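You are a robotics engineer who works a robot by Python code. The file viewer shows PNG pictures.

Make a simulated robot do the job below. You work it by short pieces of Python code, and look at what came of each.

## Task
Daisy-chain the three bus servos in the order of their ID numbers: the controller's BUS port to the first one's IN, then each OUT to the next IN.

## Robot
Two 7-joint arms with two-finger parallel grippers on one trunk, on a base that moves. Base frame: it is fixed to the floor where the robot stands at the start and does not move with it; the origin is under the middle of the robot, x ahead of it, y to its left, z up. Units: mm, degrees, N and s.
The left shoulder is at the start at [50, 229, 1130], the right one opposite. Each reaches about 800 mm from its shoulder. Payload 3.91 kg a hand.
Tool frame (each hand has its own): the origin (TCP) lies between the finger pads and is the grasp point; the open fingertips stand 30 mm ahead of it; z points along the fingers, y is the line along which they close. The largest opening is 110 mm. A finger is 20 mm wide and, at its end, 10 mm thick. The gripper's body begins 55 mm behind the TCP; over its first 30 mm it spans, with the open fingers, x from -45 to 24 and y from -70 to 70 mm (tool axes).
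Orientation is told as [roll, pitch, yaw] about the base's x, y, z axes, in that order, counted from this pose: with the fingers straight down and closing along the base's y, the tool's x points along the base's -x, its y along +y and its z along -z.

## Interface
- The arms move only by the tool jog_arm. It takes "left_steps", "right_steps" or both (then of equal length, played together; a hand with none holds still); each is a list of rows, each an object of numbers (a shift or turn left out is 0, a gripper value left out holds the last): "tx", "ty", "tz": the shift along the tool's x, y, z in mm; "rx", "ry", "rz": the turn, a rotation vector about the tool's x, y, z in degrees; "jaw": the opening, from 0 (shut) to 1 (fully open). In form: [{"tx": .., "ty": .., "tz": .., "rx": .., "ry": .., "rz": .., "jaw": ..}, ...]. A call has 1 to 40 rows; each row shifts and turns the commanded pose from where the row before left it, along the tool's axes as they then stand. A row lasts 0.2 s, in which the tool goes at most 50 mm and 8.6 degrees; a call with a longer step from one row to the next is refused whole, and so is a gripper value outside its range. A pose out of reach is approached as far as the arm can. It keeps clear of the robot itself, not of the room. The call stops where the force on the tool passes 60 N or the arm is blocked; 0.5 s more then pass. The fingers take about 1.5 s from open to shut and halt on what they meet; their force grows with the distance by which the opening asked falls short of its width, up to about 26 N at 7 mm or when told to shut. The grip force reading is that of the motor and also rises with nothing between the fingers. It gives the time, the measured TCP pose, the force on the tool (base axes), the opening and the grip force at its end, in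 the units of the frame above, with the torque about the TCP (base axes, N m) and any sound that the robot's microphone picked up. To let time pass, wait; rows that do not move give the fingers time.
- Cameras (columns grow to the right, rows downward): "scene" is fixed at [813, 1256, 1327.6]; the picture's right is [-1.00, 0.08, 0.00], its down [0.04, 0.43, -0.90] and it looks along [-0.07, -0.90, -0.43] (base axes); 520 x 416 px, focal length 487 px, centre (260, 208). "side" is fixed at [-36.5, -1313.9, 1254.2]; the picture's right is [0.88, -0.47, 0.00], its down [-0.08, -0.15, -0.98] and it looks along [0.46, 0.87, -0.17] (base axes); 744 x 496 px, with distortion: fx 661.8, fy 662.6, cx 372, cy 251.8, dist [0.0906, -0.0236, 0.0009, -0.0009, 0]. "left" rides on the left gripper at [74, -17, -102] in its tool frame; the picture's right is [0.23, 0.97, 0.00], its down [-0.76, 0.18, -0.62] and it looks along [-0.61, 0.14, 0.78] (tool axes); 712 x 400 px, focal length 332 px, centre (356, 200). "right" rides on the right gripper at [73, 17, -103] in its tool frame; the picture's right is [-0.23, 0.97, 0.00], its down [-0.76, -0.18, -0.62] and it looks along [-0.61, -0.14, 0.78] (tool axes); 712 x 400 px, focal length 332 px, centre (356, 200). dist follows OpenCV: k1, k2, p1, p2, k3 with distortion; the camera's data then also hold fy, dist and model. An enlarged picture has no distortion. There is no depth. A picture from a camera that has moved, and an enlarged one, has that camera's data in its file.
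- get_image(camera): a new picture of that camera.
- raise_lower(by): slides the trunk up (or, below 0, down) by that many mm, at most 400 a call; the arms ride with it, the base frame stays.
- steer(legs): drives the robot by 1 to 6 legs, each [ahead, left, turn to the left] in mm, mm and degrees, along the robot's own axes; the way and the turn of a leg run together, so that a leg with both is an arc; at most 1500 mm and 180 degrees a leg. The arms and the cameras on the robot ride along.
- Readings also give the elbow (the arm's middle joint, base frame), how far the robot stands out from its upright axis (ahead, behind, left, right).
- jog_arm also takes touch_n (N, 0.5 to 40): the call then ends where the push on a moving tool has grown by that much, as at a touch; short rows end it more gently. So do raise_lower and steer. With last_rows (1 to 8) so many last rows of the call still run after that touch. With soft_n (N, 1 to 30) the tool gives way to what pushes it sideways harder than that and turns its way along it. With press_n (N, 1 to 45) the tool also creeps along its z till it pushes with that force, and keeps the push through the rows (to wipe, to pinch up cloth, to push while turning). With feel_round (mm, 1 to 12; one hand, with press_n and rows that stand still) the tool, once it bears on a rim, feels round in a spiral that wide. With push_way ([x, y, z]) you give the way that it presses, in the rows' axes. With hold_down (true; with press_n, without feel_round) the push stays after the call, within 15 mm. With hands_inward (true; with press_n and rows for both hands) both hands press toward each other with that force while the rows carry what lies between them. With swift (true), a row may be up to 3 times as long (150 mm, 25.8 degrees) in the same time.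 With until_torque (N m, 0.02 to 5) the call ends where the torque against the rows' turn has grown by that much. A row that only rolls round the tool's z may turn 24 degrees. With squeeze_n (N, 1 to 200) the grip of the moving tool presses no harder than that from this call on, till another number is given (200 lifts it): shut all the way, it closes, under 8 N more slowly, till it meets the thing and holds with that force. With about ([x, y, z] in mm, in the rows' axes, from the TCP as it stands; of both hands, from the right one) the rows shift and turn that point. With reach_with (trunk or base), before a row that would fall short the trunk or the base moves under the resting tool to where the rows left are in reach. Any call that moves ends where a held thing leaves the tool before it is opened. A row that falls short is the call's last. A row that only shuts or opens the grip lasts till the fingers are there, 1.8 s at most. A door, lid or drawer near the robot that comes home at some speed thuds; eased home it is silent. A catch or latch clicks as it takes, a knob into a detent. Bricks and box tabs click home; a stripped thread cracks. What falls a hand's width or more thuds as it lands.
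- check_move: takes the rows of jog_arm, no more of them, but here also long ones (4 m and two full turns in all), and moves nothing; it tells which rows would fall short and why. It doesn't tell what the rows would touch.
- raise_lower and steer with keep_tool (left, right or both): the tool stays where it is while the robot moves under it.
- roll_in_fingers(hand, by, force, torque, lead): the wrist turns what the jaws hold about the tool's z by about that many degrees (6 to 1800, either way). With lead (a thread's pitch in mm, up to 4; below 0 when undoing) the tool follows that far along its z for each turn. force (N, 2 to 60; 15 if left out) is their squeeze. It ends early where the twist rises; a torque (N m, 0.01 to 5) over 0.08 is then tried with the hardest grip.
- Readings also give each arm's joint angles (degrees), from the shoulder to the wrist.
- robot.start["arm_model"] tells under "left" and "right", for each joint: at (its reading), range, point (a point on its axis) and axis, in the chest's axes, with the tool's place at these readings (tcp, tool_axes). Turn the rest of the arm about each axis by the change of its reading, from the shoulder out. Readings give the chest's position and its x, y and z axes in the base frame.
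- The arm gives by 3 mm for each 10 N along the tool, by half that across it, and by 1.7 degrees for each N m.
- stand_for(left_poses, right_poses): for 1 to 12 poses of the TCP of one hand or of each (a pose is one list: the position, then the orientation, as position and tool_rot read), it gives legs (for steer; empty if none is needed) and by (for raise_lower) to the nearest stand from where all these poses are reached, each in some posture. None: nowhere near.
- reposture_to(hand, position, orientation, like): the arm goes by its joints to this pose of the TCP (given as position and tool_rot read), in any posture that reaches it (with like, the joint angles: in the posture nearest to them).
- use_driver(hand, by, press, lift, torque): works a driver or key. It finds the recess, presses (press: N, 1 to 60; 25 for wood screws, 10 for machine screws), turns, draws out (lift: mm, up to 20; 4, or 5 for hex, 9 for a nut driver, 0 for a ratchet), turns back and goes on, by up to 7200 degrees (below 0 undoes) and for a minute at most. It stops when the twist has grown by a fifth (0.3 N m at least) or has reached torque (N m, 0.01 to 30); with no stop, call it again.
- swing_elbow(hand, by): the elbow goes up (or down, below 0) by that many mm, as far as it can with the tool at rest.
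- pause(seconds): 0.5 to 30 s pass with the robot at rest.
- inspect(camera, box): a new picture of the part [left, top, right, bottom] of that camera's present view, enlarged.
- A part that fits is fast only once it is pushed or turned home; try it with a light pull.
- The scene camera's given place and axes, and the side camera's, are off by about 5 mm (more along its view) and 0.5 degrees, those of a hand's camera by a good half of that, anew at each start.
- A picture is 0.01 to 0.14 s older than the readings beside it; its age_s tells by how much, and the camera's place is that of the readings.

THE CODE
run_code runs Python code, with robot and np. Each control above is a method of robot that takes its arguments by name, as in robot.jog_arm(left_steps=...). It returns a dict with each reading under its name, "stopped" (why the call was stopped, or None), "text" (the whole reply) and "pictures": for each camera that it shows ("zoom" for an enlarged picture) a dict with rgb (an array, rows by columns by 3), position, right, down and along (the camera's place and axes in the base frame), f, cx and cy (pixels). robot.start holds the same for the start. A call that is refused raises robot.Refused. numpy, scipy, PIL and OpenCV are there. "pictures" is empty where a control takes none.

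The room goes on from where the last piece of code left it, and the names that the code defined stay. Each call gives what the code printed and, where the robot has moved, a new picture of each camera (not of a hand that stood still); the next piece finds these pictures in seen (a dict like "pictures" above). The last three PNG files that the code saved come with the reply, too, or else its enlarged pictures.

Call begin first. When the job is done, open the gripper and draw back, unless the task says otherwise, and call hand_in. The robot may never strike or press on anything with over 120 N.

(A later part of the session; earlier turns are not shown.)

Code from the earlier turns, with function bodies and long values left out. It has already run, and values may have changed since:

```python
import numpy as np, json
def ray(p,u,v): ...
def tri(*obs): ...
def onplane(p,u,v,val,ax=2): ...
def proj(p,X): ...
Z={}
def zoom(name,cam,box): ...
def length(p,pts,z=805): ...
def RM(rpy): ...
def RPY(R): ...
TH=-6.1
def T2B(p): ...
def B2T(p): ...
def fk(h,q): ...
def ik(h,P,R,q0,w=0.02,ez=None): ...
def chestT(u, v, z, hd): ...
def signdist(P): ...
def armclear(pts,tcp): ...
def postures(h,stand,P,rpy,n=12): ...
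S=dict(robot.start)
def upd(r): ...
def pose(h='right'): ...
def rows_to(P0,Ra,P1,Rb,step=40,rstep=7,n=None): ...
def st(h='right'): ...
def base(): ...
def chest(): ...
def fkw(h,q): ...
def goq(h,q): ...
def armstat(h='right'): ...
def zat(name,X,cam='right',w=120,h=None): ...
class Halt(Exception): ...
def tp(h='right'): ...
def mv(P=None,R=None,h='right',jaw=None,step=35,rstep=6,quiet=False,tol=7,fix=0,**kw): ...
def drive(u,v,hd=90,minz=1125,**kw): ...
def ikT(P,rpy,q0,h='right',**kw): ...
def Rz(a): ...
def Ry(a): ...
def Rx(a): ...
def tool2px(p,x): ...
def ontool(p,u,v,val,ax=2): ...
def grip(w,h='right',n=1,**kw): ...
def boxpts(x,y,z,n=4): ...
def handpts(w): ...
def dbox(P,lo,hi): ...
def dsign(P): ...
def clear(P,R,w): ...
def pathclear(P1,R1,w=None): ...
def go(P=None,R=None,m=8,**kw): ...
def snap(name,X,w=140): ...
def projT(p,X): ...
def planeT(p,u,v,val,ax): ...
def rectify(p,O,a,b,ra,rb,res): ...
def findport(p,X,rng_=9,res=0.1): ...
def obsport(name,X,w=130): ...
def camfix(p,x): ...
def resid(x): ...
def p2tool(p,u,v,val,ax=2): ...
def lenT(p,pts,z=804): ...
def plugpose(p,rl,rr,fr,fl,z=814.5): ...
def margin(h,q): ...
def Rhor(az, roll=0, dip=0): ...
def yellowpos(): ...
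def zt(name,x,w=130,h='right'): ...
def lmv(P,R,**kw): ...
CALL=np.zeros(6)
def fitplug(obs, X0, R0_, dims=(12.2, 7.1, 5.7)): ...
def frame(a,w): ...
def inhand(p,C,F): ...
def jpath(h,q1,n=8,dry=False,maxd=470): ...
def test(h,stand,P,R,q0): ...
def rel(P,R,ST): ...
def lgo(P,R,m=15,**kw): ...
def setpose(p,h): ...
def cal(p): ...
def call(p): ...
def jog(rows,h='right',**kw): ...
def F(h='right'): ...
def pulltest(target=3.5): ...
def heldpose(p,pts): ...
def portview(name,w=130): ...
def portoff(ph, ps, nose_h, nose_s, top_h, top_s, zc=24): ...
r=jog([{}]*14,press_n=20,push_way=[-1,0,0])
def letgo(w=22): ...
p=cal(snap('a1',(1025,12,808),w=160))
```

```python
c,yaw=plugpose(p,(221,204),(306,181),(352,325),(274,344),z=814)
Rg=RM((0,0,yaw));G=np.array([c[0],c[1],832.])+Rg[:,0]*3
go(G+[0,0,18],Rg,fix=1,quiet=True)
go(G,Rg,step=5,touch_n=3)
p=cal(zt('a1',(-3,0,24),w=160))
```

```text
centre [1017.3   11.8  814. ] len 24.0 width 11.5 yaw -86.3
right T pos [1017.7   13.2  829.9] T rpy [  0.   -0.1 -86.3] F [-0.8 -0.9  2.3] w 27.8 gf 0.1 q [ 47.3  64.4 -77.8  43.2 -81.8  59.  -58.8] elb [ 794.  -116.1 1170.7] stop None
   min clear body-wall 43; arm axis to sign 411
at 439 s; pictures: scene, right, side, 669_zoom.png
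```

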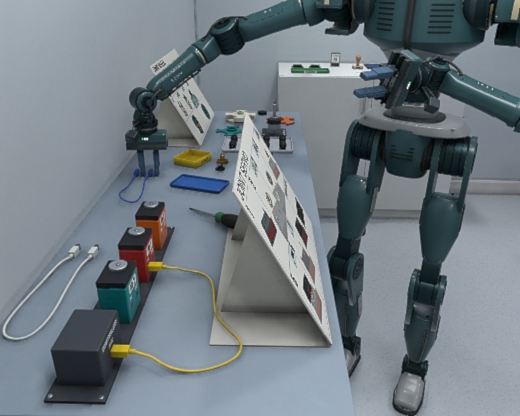

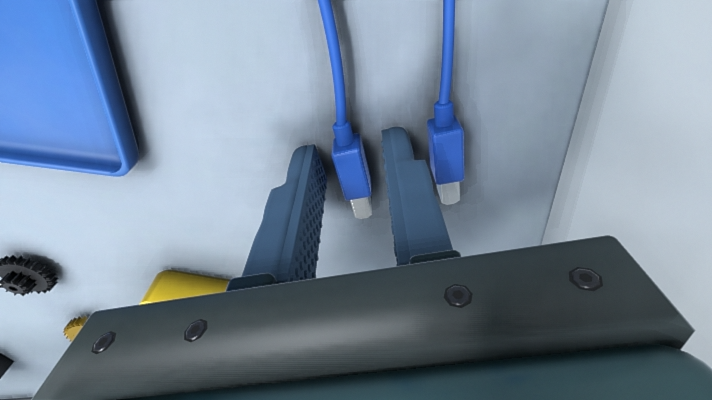

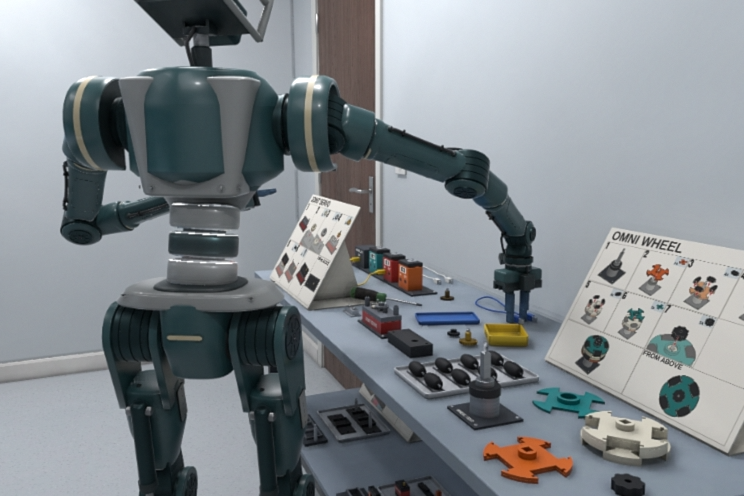

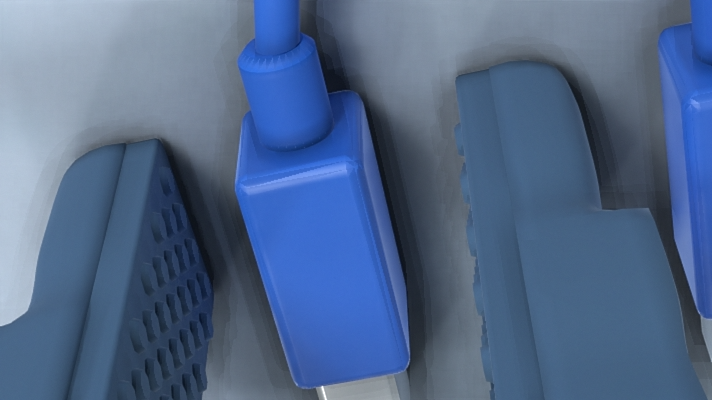

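```python
jog([{'tz':-1.5},{}]);grip(0,n=3)
if not 10<S['right_gripper_width']<12: raise Halt('grip')
go((1020,20,950),(0,0,-88),step=12)
go((1030,30,1100),Ry(-20)@RM((0,0,-90)),step=12)
go((1030,30,1240),Ry(-50)@RM((0,0,-90)),step=10)
zoom('s','side',[440,230,590,330]);
```

```text
right T pos [1017.3   13.1  830.2] T rpy [  0.   -0.1 -86.2] F [ 0.1  0.6 -0.6] w 27.9 gf 0.1 q [ 47.4  64.6 -77.8  43.6 -82.   59.1 -58.6] elb [ 795.5 -120.4 1172.5] stop None
["right joints allow a turn about the tool's z of: [230.0, -110.0]", 'stops so far: 1']
right T pos [1017.2   13.1  830.4] T rpy [  0.   -0.1 -86.2] F [ 0.5 -0.   0.8] w 10.9 gf 26.0 q [ 47.4  64.7 -77.8  43.6 -82.   59.1 -58.6] elb [ 795.5 -120.4 1172.5] stop None
right T pos [1020.8   18.8  950.4] T rpy [  0.1   0.3 -88.1] F [ 0.8 -0.5  0. ] w 10.9 gf 25.9 q [ 57.7  77.3 -74.6  61.7 -88.1  72.2 -48.3] elb [ 796.5 -163.2 1229. ] stop None
   min clear body-wall 41; arm axis to sign 426
right T pos [1029.8   32.  1103.2] T rpy [ 19.8  -0.2 -90.1] F [-0.2  0.2 -0.6] w 10.8 gf 25.6 q [  68.1   87.5  -65.4   84.6 -107.9   82.3  -31.8] elb [ 785.4 -207.3 1267.6] stop None
   min clear body-wall 41; arm axis to sign 429
right T pos [1030.8   30.  1238.4] T rpy [ 50.2  -0.1 -89.6] F [-0.8  0.1 -0.6] w 10.8 gf 26.0 q [  71.9   94.1  -56.7  103.8 -131.7   85.2  -23.5] elb [ 773.2 -237.7 1282.9] stop None
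   min clear body-wall 56; arm axis to sign 441
at 450 s; pictures: scene, right, side, 679_zoom.png
```

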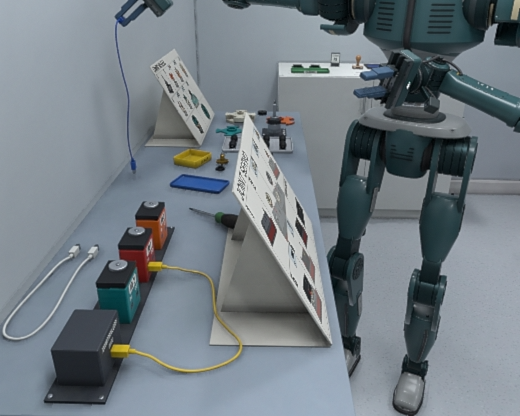

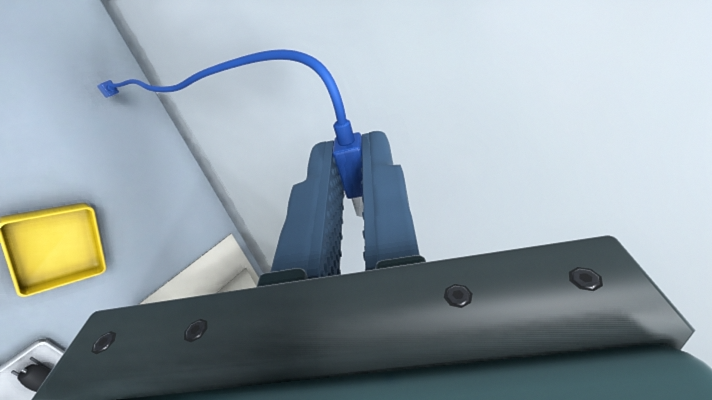

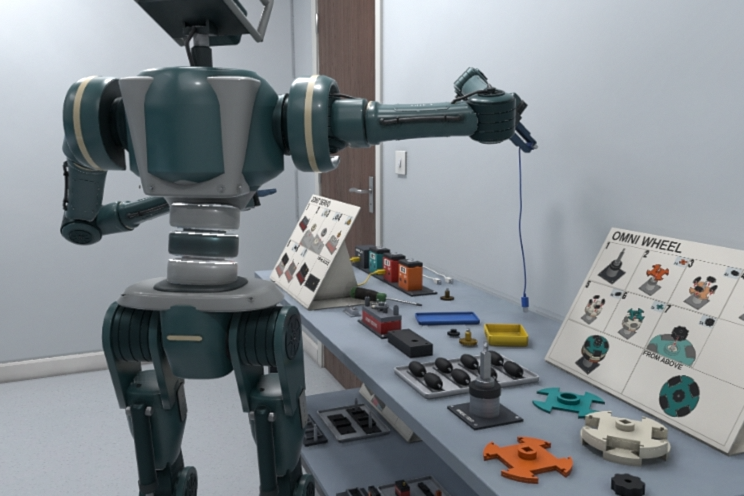

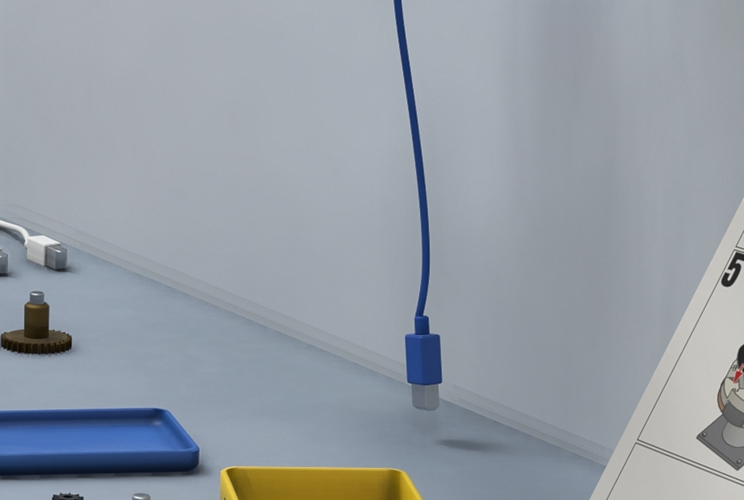

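```python
go((980,60,1370),Ry(-70)@RM((0,0,-90)),step=10)
upd(robot.pause(seconds=2))
drive(104,-15,60.3,touch_n=15)
zoom('s','side',[340,210,490,310]);
```

```text
right T pos [ 978.7   60.6 1368.7] T rpy [ 69.7   0.1 -90.3] F [-0.   0.3  0.2] w 10.8 gf 25.9 q [  78.7   84.8  -46.4  113.2 -150.3  101.8  -27.8] elb [ 790.3 -196.2 1281.6] stop None
   min clear fing-wall 71; arm axis to sign 455
base T [108.5 -18.8] hd 60.5 chest [ 109.7  -18.1 1275.1] travel [-495.0, 8.0] out [450.0, 295.0, 435.0, 608.0]
right T pos [ 811.3   58.1 1368.2] T rpy [ 69.7   0.1 -90.2] F [-0.2  0.4 -0.4] w 10.8 gf 26.4 q [  78.7   84.7  -46.3  113.1 -150.3  101.8  -27.8] elb [ 622.9 -198.1 1280.7] stop None
at 461 s; pictures: scene, right, left, side, 685_zoom.png
```

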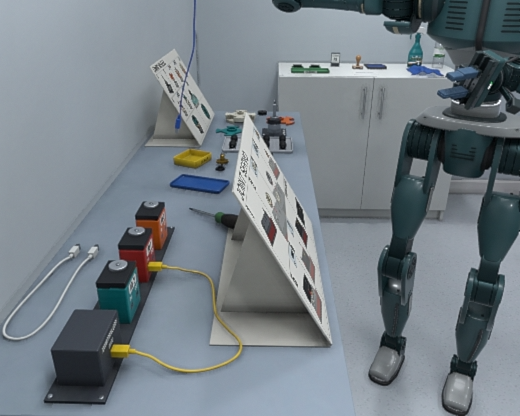

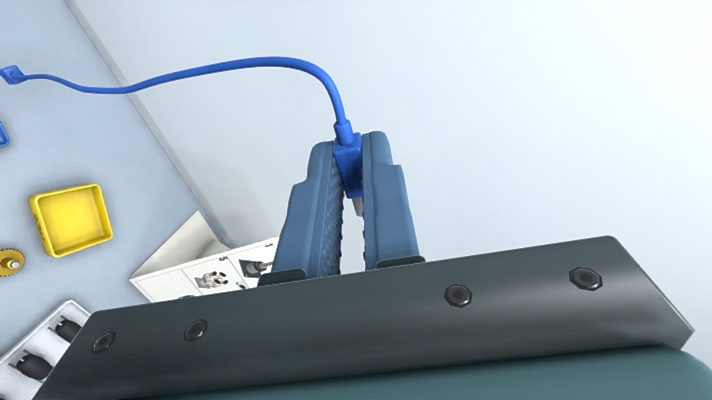

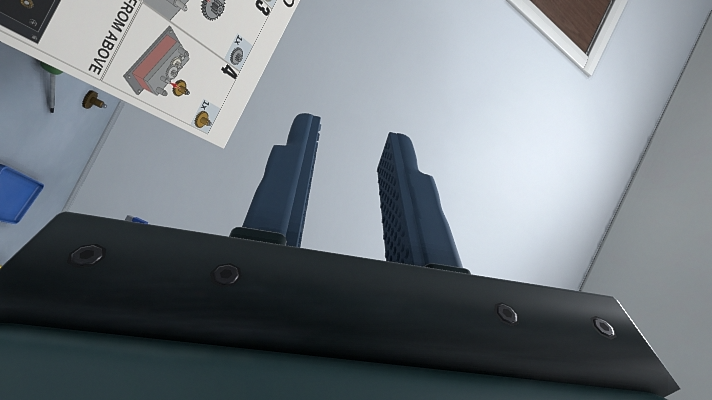

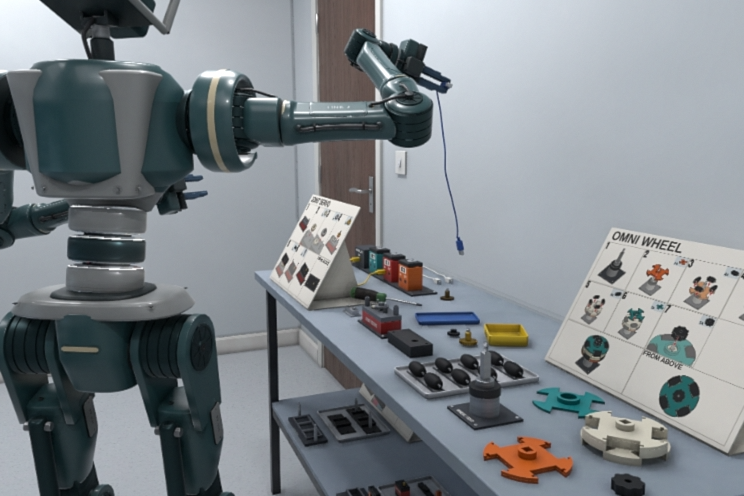

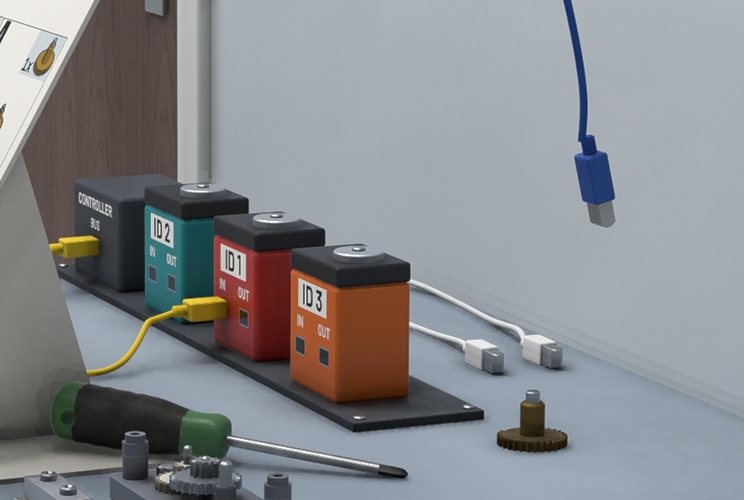

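```python
drive(0,-252,60.3)
lmv(*rel((10,150,1110),Rhor(70,0),(104,-252,1277,90)))
drive(0,-252,90)
upd(robot.pause(seconds=2))
def chestpt(d): 
    x,y,hd=S['robot x, y, heading'];return B2T([x,y,0])+Rz(hd-TH-90)@np.array(d,float)
go(chestpt((330,470,1270)),Rz(55)@Ry(-45)@RM((0,0,-110)),step=20,rstep=5)
go(chestpt((150,480,1137)),(0,0,-135),step=20,rstep=5)
drive(104,-252,90)
```

```text
base T [  -1.5 -255.2] hd 60.7 chest [   1.3 -250.9 1274.7] travel [-495.0, 8.0] out [450.0, 295.0, 435.0, 608.0]
right T pos [ 703.5 -173.7 1368.3] T rpy [ 69.7   0.1 -90.2] F [0.3 0.3 0.1] w 10.8 gf 26.5 q [  78.7   84.7  -46.3  113.1 -150.2  101.8  -27.8] elb [ 513.5 -432.2 1279.4] stop None
left T pos [ 113.2  140.5 1110.9] T rpy [-121.5  -89.6  162.3] F [ 0.4 -0.6  0.6] w 27.9 gf 0.0 q [  9.2  42.6 -52.2 140.2 -42.5 -50.7  69.2] elb [-322.    45.6 1042.2] stop None
base T [  -1. -247.] hd 90.1 chest [   4.  -247.8 1275.6] travel [-496.0, 7.0] out [450.0, 295.0, 499.0, 608.0]
right T pos [ 574.9  166.9 1368.5] T rpy [ 69.8   0.1 -60.5] F [-0.   1.3 -0.6] w 10.8 gf 25.7 q [  78.7   84.8  -46.4  113.2 -150.2  101.8  -27.8] elb [ 538.4 -149.7 1277.6] stop None
right T pos [ 328.3  223.5 1270.9] T rpy [ 42.9  13.9 -49.5] F [ 0.6  0.4 -0.2] w 10.8 gf 25.8 q [  93.2   60.6  -67.6  120.8 -122.9  110.2   10.8] elb [ 494.5  -27.  1294.9] stop None
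   min clear fing-sign 336; arm axis to sign 479
right T pos [ 148.2  233.5 1135.7] T rpy [   0.     0.4 -134.9] F [ 0.3  0.2 -0.7] w 10.8 gf 25.9 q [ 99.4  36.  -93.4  95.3 -82.5  91.5 104.3] elb [ 395.    62.6 1317.3] stop None
   min clear body-table 392; arm axis to sign 487
base T [ 111.1 -250.2] hd 90.19999999999999 chest [ 106.9 -251.6 1274.8] travel [-495.0, 8.0] out [541.0, 295.0, 499.0, 456.0]
right T pos [ 252.7  228.4 1136.9] T rpy [   0.1    0.4 -134.8] F [-0.2  0.1  0.6] w 10.8 gf 25.8 q [ 99.4  35.9 -93.4  95.2 -82.5  91.6 104.3] elb [ 500.5   60.9 1319.6] stop None
at 482 s; pictures: scene, right, left, side
```

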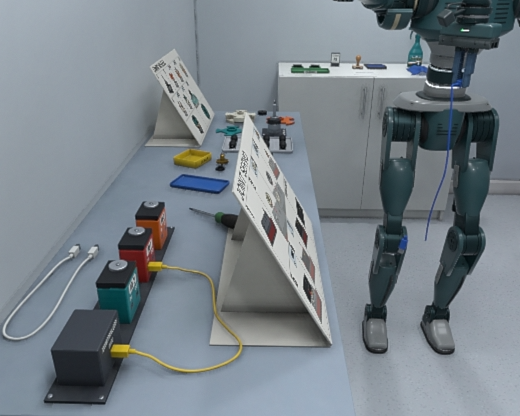

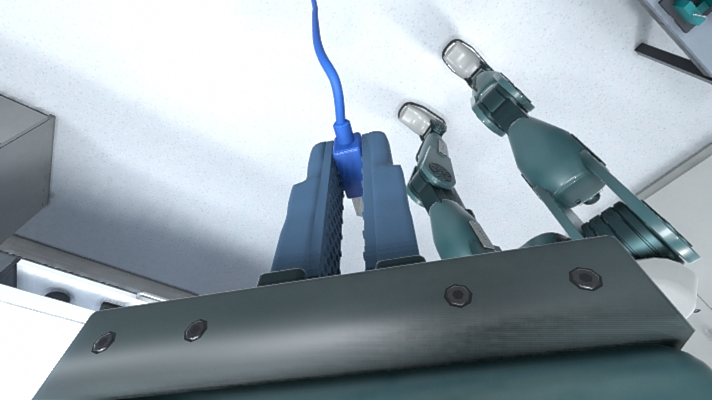

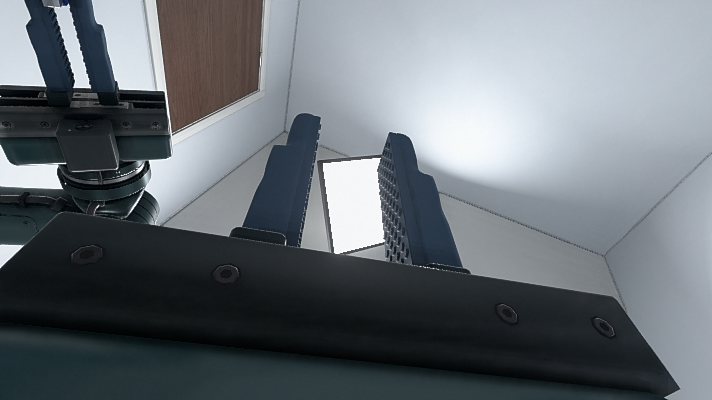

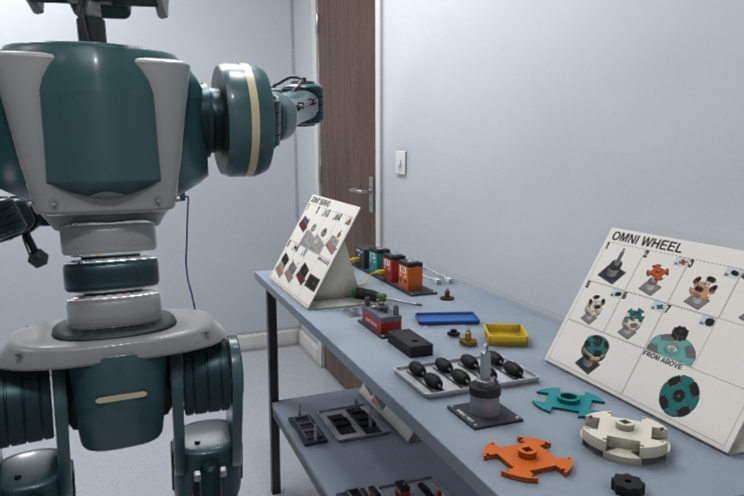

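```python
upd(robot.pause(seconds=6))
zoom('c','scene',[370,190,480,278])
P,R=tp();tip=P+R@[-29,0,23]
Rl=np.column_stack([R[:,2],-R[:,1],R[:,0]])
lmv(tip-Rl[:,2]*(30+90),Rl,jaw=0.25)
lmv(tip-Rl[:,2]*(30+22),Rl,fix=1)
q=call(zt('hl',(0,0,50),w=150,h='left'))
```

```text
left T pos [ 150.6  123.1 1109.8] T rpy [-171.7  -89.7 -143.2] F [0.7 0.3 0.9] w 27.9 gf 0.1 q [ 24.7  30.9 -66.1 131.2 -27.5 -37.5  58.9] elb [-264.7  -81.2 1028.2] stop None
left T pos [ 198.   172.  1112.2] T rpy [-173.   -89.6 -141.8] F [-0.1 -0.2 -0.4] w 27.9 gf 0.0 q [ 32.   20.7 -66.2 118.8 -22.8 -36.5  57.1] elb [-214.9  -39.2 1025.4] stop None
at 494 s; pictures: scene, left, side, 699_zoom.png, 706_zoom.png
```

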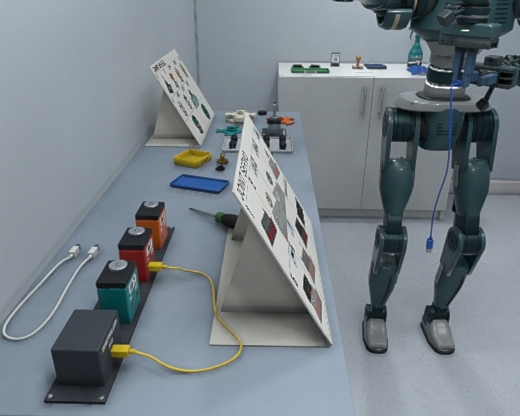

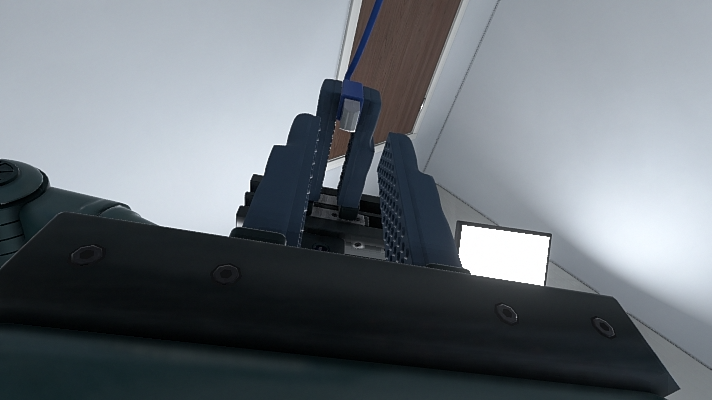

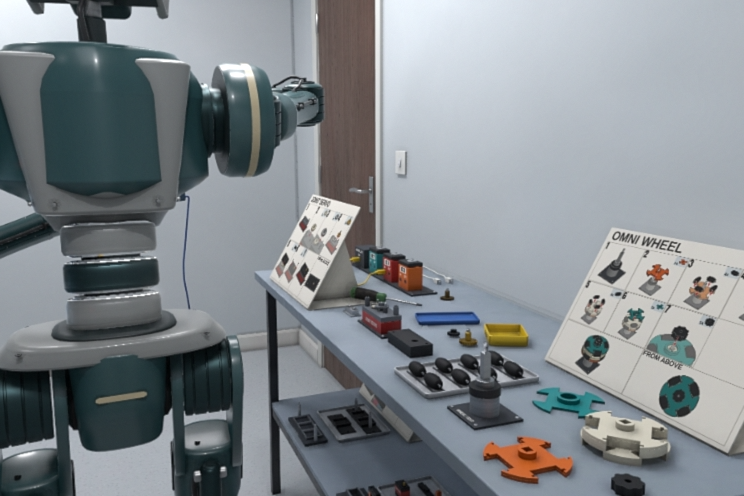

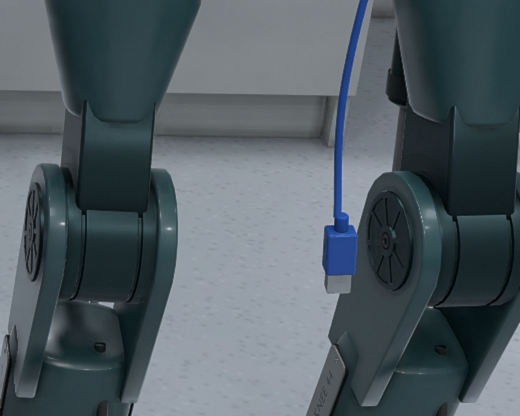

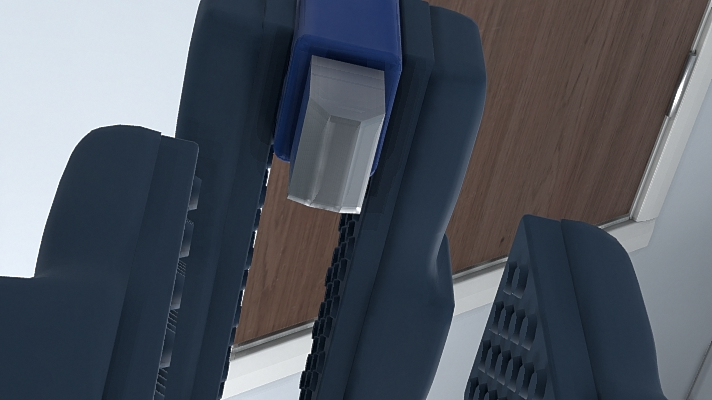

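```python
a,b=p2tool(q,197,142,30),p2tool(q,525,215,30);print(a,b);CALL[:3]+=np.array([9.7,0,30])-(a+b)/2;q=call(Z['hl'])
Pl,Rl_=tp('left');tl=Rl_.T@(tip-Pl);m_=p2tool(q,337,163,tl[2]+0.5);print('pred',tl,'seen',m_)
lmv(Pl+Rl_@[(m_[0]+tl[0])/2,m_[1],tl[2]-19],Rl,step=8,touch_n=4)
q=call(zt('hl',(0,0,28),w=130,h='left'))
```

```text
[ 11.5 -15.6  30. ] [11.3 15.  30. ]
pred [-0.5  0.8 51.5] seen [ 0.5 -0.7 52. ]
left T pos [ 219.6  195.2 1113.5] T rpy [-174.   -89.6 -140.8] F [-0.7 -0.4 -0.3] w 27.9 gf 0.0 q [ 35.1  16.3 -66.5 112.4 -21.9 -35.3  57.5] elb [-192.   -24.5 1032.4] stop None
at 496 s; pictures: scene, left, side, 711_zoom.png
```

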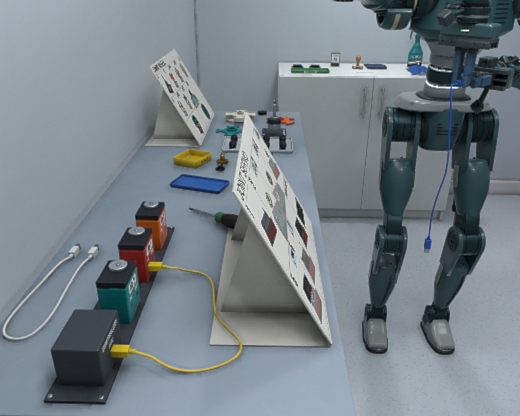

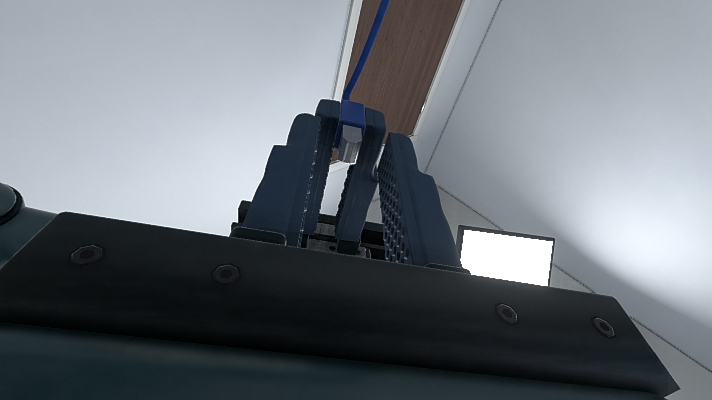

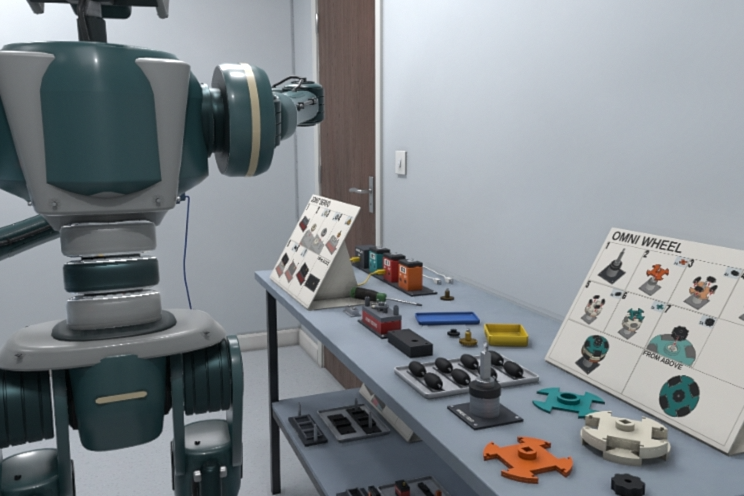

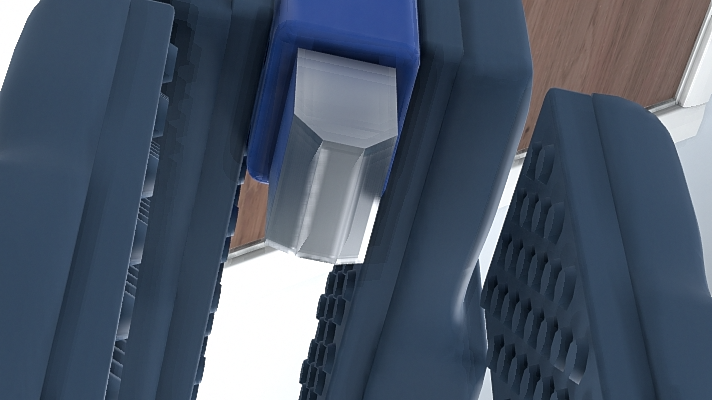

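```python
print([p2tool(q,*a,6,0) for a in [(297,48),(396,68),(324,140),(364,148)]],[p2tool(q,*a,19) for a in [(324,140),(364,148),(297,254),(337,262)]])
jog([{'tx':1.5,'ty':-1.5},{}],h='left')
grip(0,h='left',n=3);st('right')
q=call(zt('hl',(0,0,28),w=130,h='left'))
if not 6<S['left_gripper_width']<8: raise Halt('left grip')
```

```text
[array([ 6. , -4.8, 35. ]), array([ 6. ,  3.5, 35.3]), array([ 6. , -2.3, 20.6]), array([ 6. ,  0.8, 20.7])] [array([ 6.9, -2.5, 19. ]), array([ 6.9,  0.6, 19. ]), array([-3.4, -2.4, 19. ]), array([-3.4,  0.8, 19. ])]
left T pos [ 219.5  194.1 1112. ] T rpy [-169.8  -89.6 -145.1] F [ 0.3 -1.2 -0.2] w 27.9 gf 0.2 q [ 34.7  16.2 -66.5 112.2 -22.4 -35.1  57.5] elb [-192.6  -26.5 1030.3] stop None
["left joints allow a turn about the tool's z of: [330.0, -100.0]", 'stops so far: 1']
left T pos [ 219.3  194.4 1112.1] T rpy [-171.4  -89.6 -143.5] F [-0.9  1.8  0.2] w 7.0 gf 26.2 q [ 34.7  16.2 -66.4 112.3 -22.4 -35.2  57.5] elb [-192.6  -26.5 1030.3] stop None
right T pos [ 254.3  229.4 1136.2] T rpy [   0.2    0.4 -134.7] F [ 1.  -0.9 -0.8] w 10.8 gf 26.2 q [ 99.5  35.9 -93.4  95.2 -82.5  91.7 104.2] elb [ 505.    56.4 1315.5] stop None
at 499 s; pictures: scene, left, side, 716_zoom.png
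```

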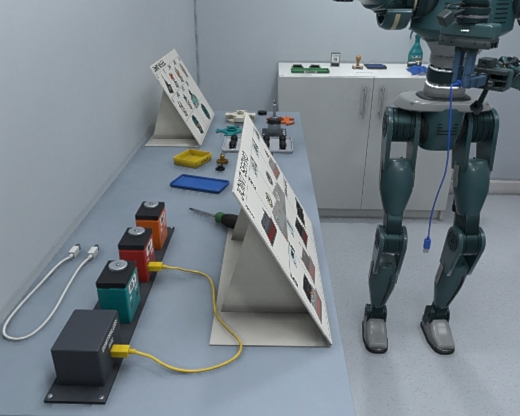

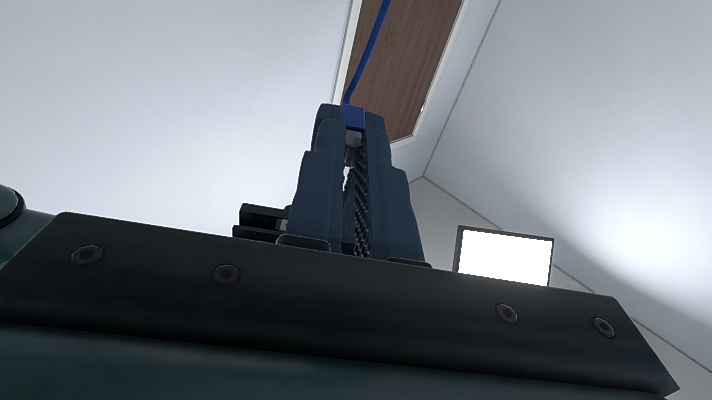

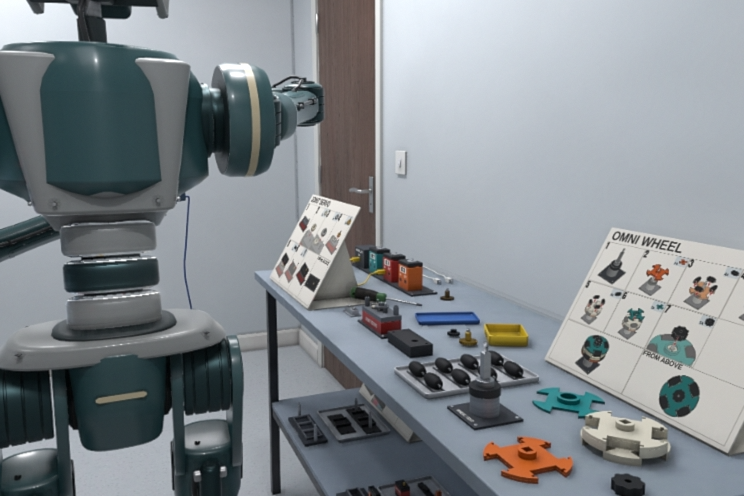

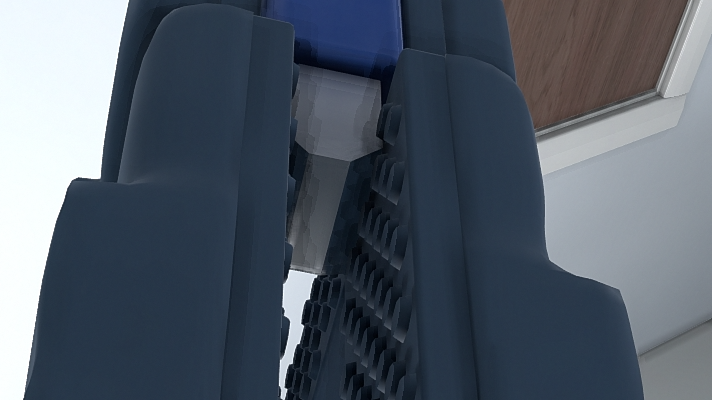

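```python
def tocatch(zl,roll):
    grip(34)
    P,R=tp();go(P+[0,0,35],R,step=10,quiet=True)
    go(P+[150,-60,35],(0,0,-110),quiet=True)
    lmv((190,285,zl),Rhor(60,roll,0),step=20,rstep=4)
    go((400,190,1080),(0,0,-75))
    jpath('right',[10,45,-43,100,-101.6,-15,-38],maxd=2000)
    st();upd(robot.pause(seconds=12))
tocatch(1355,55)
zoom('c','scene',[400,110,520,206]);
```

```text
right T pos [ 254.2  229.5 1136.2] T rpy [   0.2    0.4 -134.7] F [ 0.6 -0.1  0.4] w 34.0 gf 0.0 q [ 99.5  35.9 -93.4  95.2 -82.5  91.7 104.2] elb [ 505.    56.4 1315.5] stop None
left T pos [ 191.   284.7 1355.7] T rpy [ 90.2 -35.3 -30. ] F [0.1 1.6 0.8] w 7.0 gf 26.2 q [ 85.5  16.1 -71.6 106.9  10.4 -61.6  15.3] elb [-189.2  100.4 1260. ] stop None
right T pos [ 401.6  187.8 1080.7] T rpy [ -0.1  -0.1 -74.9] F [ 0.9 -0.5 -0.1] w 34.0 gf 0.0 q [ 90.2  62.3 -92.2 107.3 -90.4  88.   30.2] elb [ 600.7  -37.1 1282.9] stop None
   min clear body-sign 277; arm axis to sign 391
[ 85.5  60.2 -92.5 106.4 -90.2  72.7  21.6]
[ 78.5  58.4 -90.3 105.4 -89.7  57.8  13. ]
[ 71.3  57.1 -88.4 104.8 -90.   42.4   5. ]
[ 64.2  55.8 -86.4 104.  -90.1  27.2  -3.2]
[ 58.9  54.6 -85.9 102.3 -87.7  12.5 -12.6]
[  39.1   52.8  -68.3  102.3 -113.3    3.5   -1. ]
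[  18.6   46.6  -47.2  101.  -123.8   -1.1   -6.8]
[   3.    38.8  -31.   100.4 -129.1   -7.   -16.9]
right T pos [287.5 254.8 974.6] T rpy [ 39.1  88.7 -21.7] F [ 0.  -0.2 -0.2] w 34.0 gf 0.2 q [   3.    38.8  -31.   100.4 -129.1   -7.   -16.9] elb [ 526.  -170.4 1034.5] stop None
at 528 s; pictures: scene, right, left, side, 744_zoom.png
```

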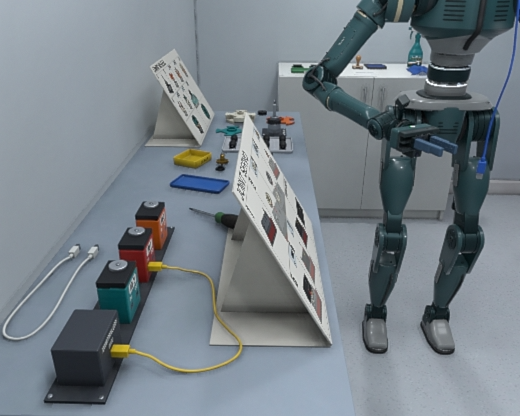

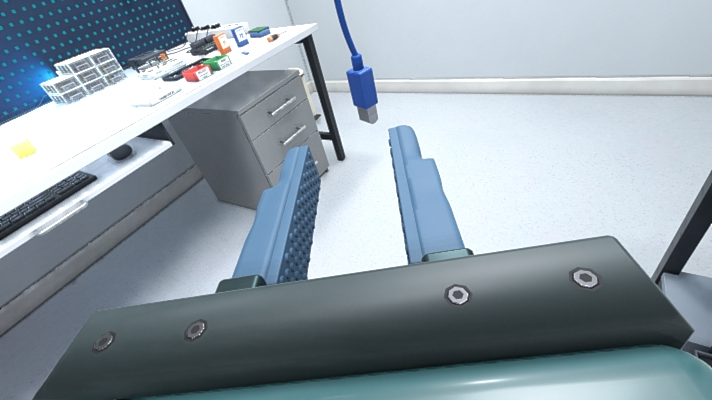

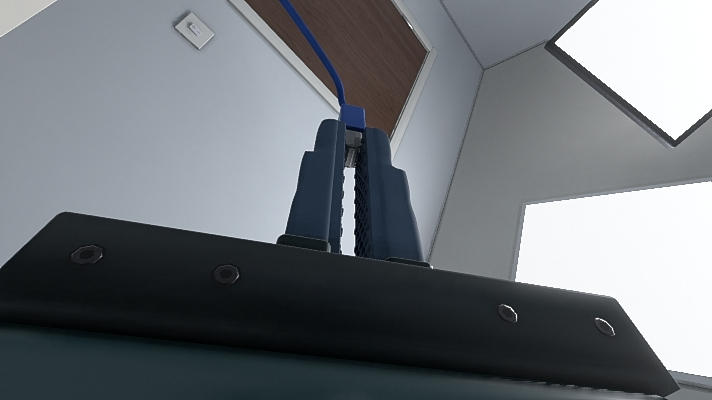

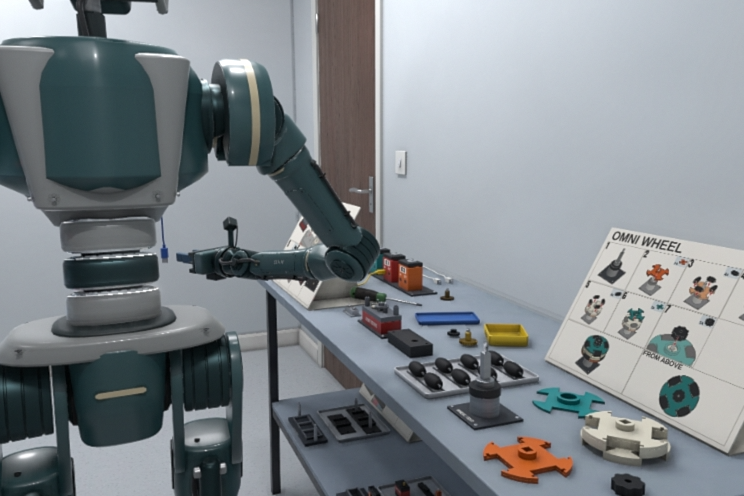

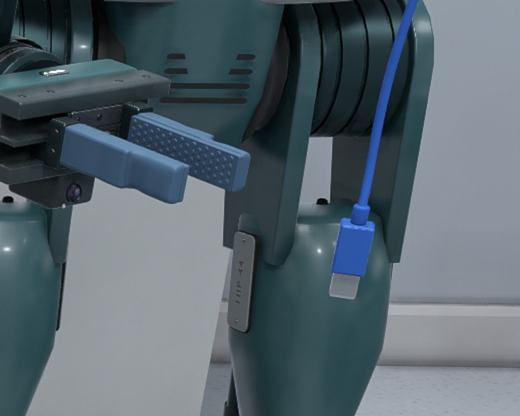

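```python
X,e=tri((Z['c'],353,247),(cal(seen['right']),362,88));X=B2T(X);print(X,e)
Rr=Rhor(128,180)
go(X-Rr[:,2]*85+[0,0,-5],Rr,jaw=0.6);v1=cal(snap('v1',X,w=150))
Rr=Rhor(100,180)
go(X-Rr[:,2]*85+[0,0,-5],Rr);v2=cal(snap('v2',X,w=150))
```

```text
[232.5 367.2 964.2] [4.1 4.1]
right T pos [285.9 300.7 959.3] T rpy [159.5  89.6 107. ] F [-0.3  0.1  0.4] w 65.8 gf 0.1 q [  27.    44.7  -58.3   83.2 -138.7  -22.2    8.3] elb [ 540.2  -84.8 1081.6] stop None
   min clear body-table 111; arm axis to sign 285
right T pos [247.  283.4 958.8] T rpy [  3.8  89.7 -76.2] F [-0.2 -0.6 -0.2] w 65.8 gf 0.1 q [  -3.8   -2.8   -7.6   96.2 -146.4    3.9  -36.9] elb [ 316.6 -202.2  964.6] stop None
   min clear body-table 110; arm axis to sign 403
at 531 s; pictures: scene, right, side, 749_zoom.png, 753_zoom.png
```

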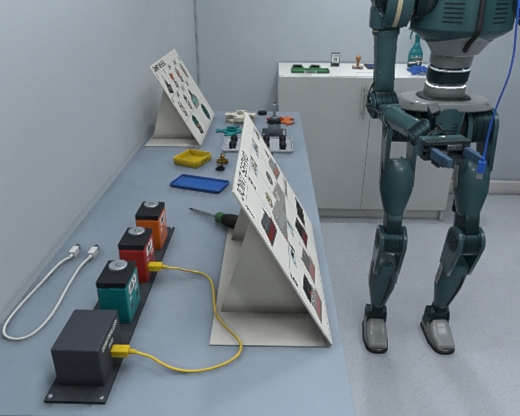

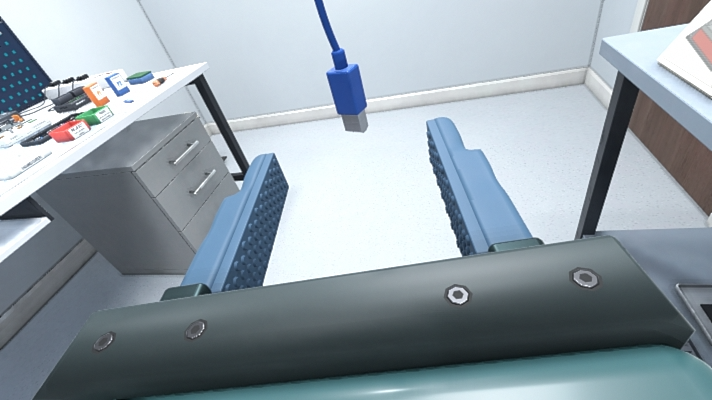

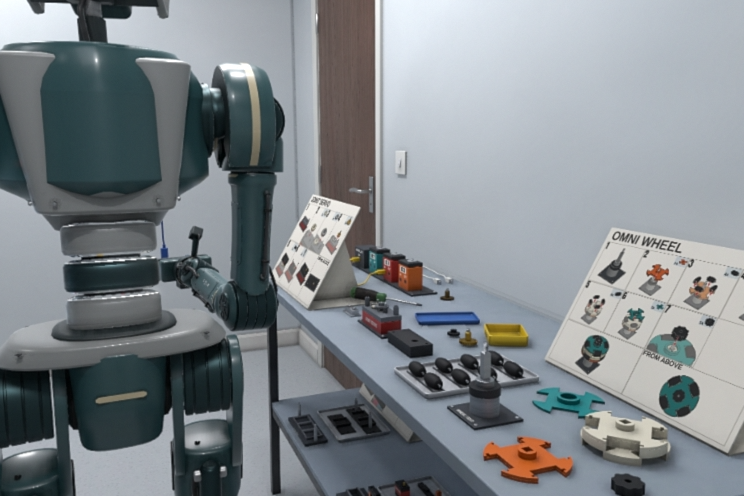

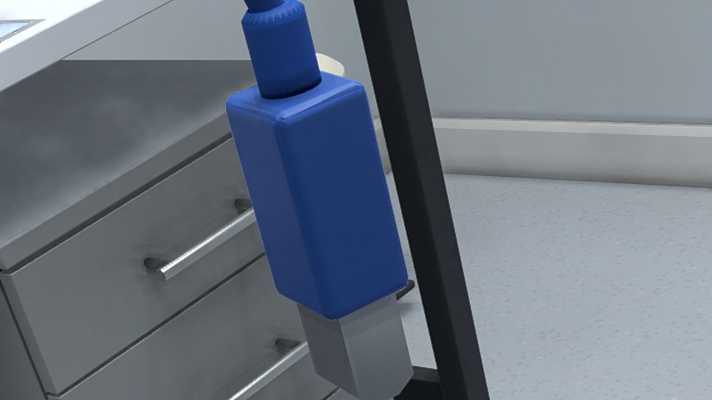

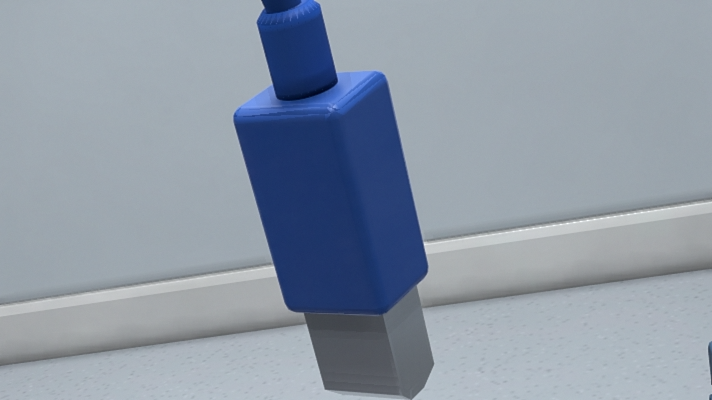

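```python
Rr=Rhor(115,180)
go(X-Rr[:,2]*140+[0,0,-5],Rr)
lmv((190,270,1355),Rhor(60,5,0),rstep=4,step=5)
upd(robot.pause(seconds=15))
zoom('c','scene',[400,110,520,206]);pr=robot.get_image(camera='right')['pictures']['right']
```

```text
right T pos [289.6 241.1 957.5] T rpy [145.9  89.9  81. ] F [-0.2  0.1 -0.8] w 65.8 gf 0.0 q [  -3.5   33.1  -25.1  101.4 -129.7   -7.2  -22.1] elb [ 498.1 -196.4 1011.3] stop None
   min clear body-table 111; arm axis to sign 359
left T pos [ 190.3  270.  1355.8] T rpy [ 87.8 -84.9 -27.7] F [0.4 0.6 0. ] w 7.0 gf 25.8 q [ 70.2   8.2 -54.9 109.2   7.3 -67.   45.4] elb [-149.6   91.7 1183.4] stop None
at 551 s; pictures: scene, right, left, side, 760_zoom.png
```

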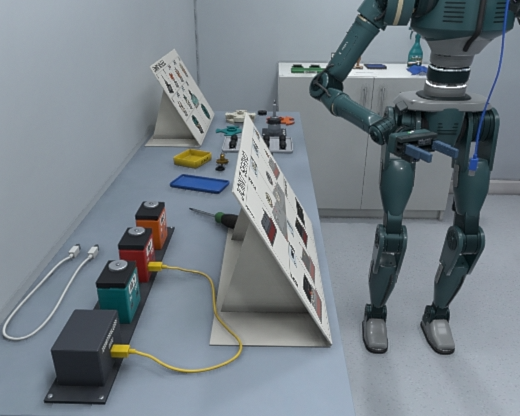

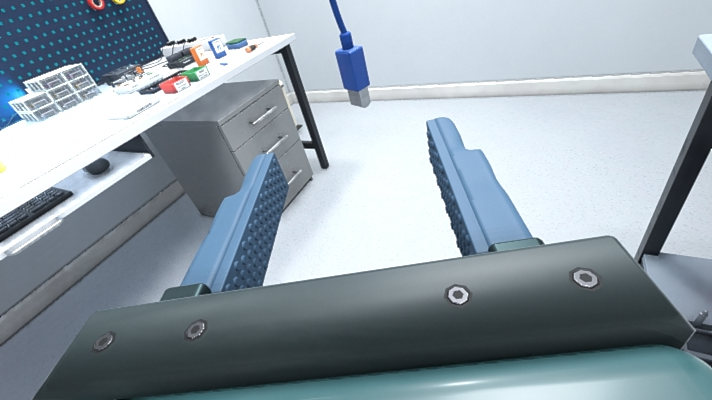

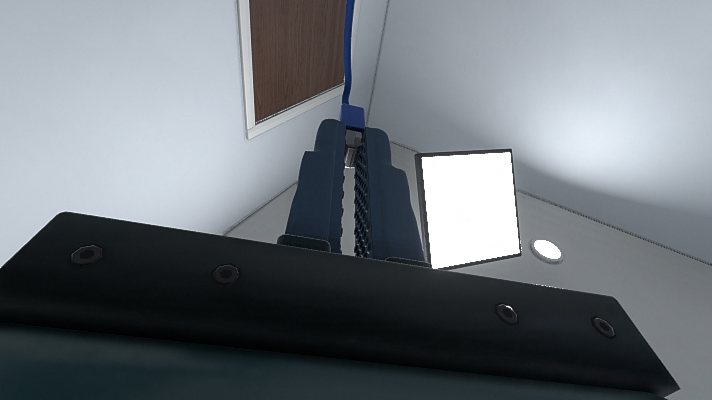

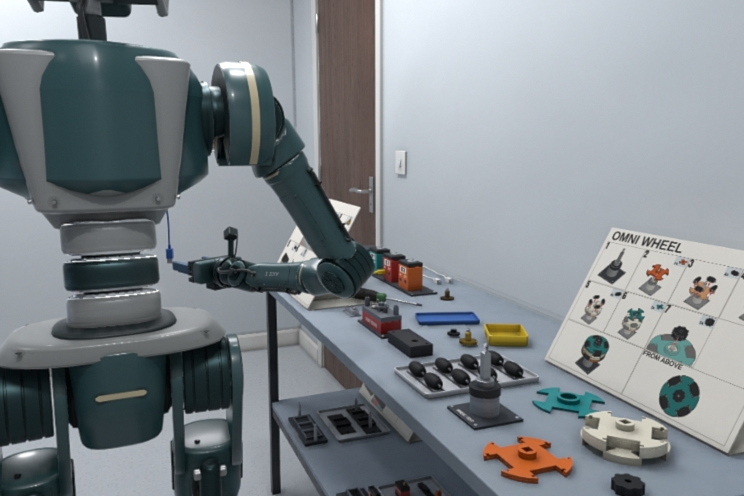

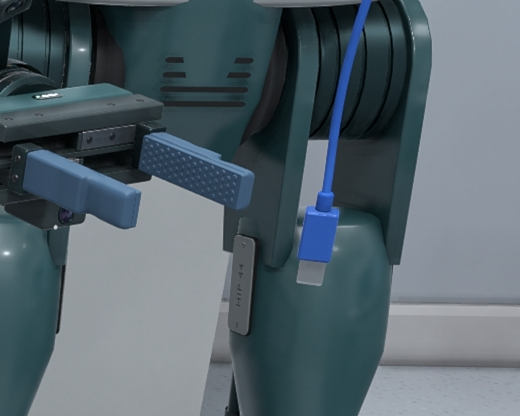

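```python
lmv((190,255,1355),Rhor(102,5,0),rstep=3,step=5)
upd(robot.pause(seconds=15))
zoom('c','scene',[400,110,520,206]);
```

```text
left T pos [ 189.7  256.1 1354.5] T rpy [ 92.2 -85.2   9.9] F [-0.6 -0.4 -0.1] w 7.0 gf 25.9 q [  77.5  -12.3  -65.2   92.4  -22.5 -108.1   56.2] elb [ -39.6   92.4 1218.8] stop None
at 569 s; pictures: scene, left, side, 766_zoom.png
```

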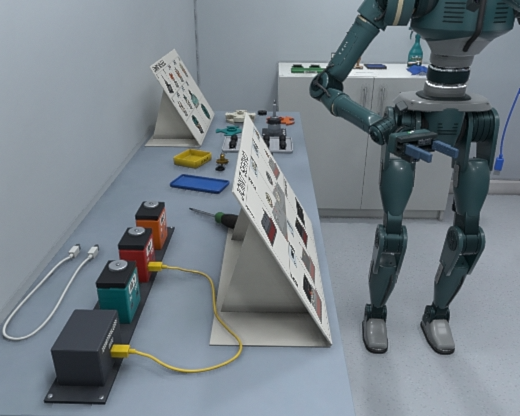

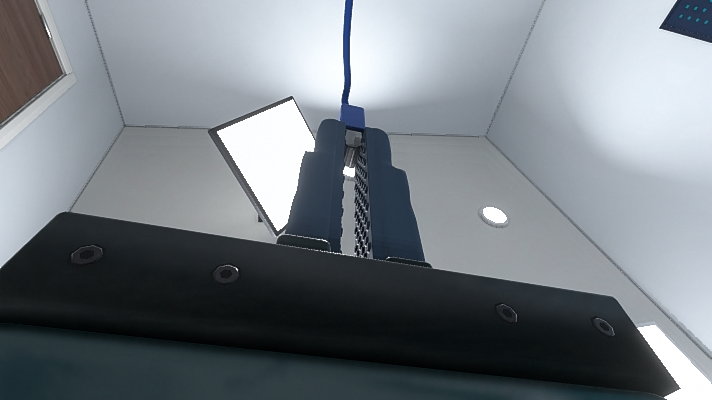

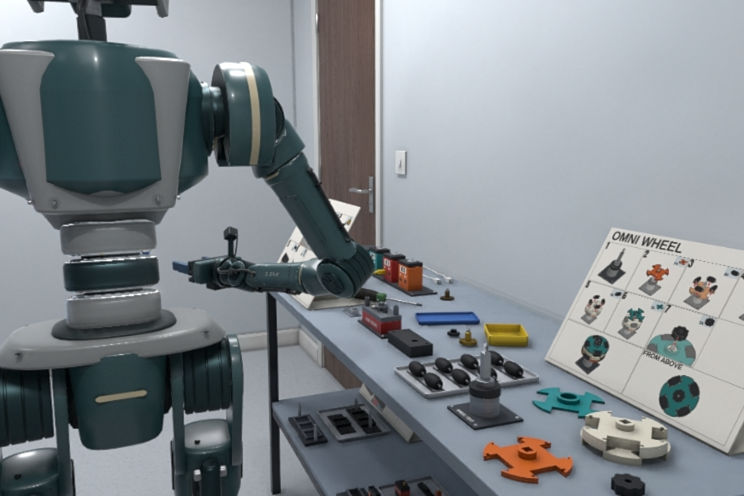

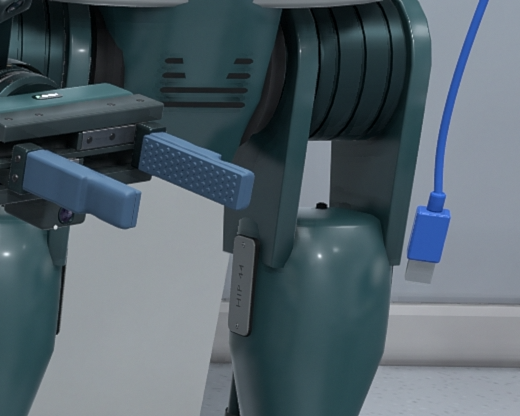

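```python
X=planeT(Z['c'],429,236,960,2);print(X,planeT(Z['c'],429,236,358,1))
X=planeT(Z['c'],429,236,360,1)+[-6,0,6]
Rr=Rhor(130,180)
go(X-Rr[:,2]*90+[0,0,-5],Rr);v1=cal(snap('v1',X,w=170))
Rr=Rhor(105,180)
go(X-Rr[:,2]*90+[0,0,-5],Rr);v2=cal(snap('v2',X,w=170))
```

```text
[190.7 348.7 960. ] [195.3 358.  963.5]
right T pos [250.4 289.2 965.1] T rpy [176.9  89.6 126.9] F [ 0.2  0.4 -0.5] w 65.8 gf 0.0 q [  27.3   43.6  -59.3   87.9 -133.3  -18.8    1.4] elb [ 540.2  -81.9 1070.1] stop None
   min clear body-table 109; arm axis to sign 312
right T pos [211.4 273.9 966.6] T rpy [ 20.   89.7 -54.9] F [0.4 0.7 0.8] w 65.8 gf 0.0 q [  9.5  24.6 -42.3  97.7 -68.8 -26.9 -86.3] elb [ 452.7 -138.1  994.6] stop None
   min clear body-table 116; arm axis to sign 423
at 572 s; pictures: scene, right, side, 771_zoom.png, 775_zoom.png
```

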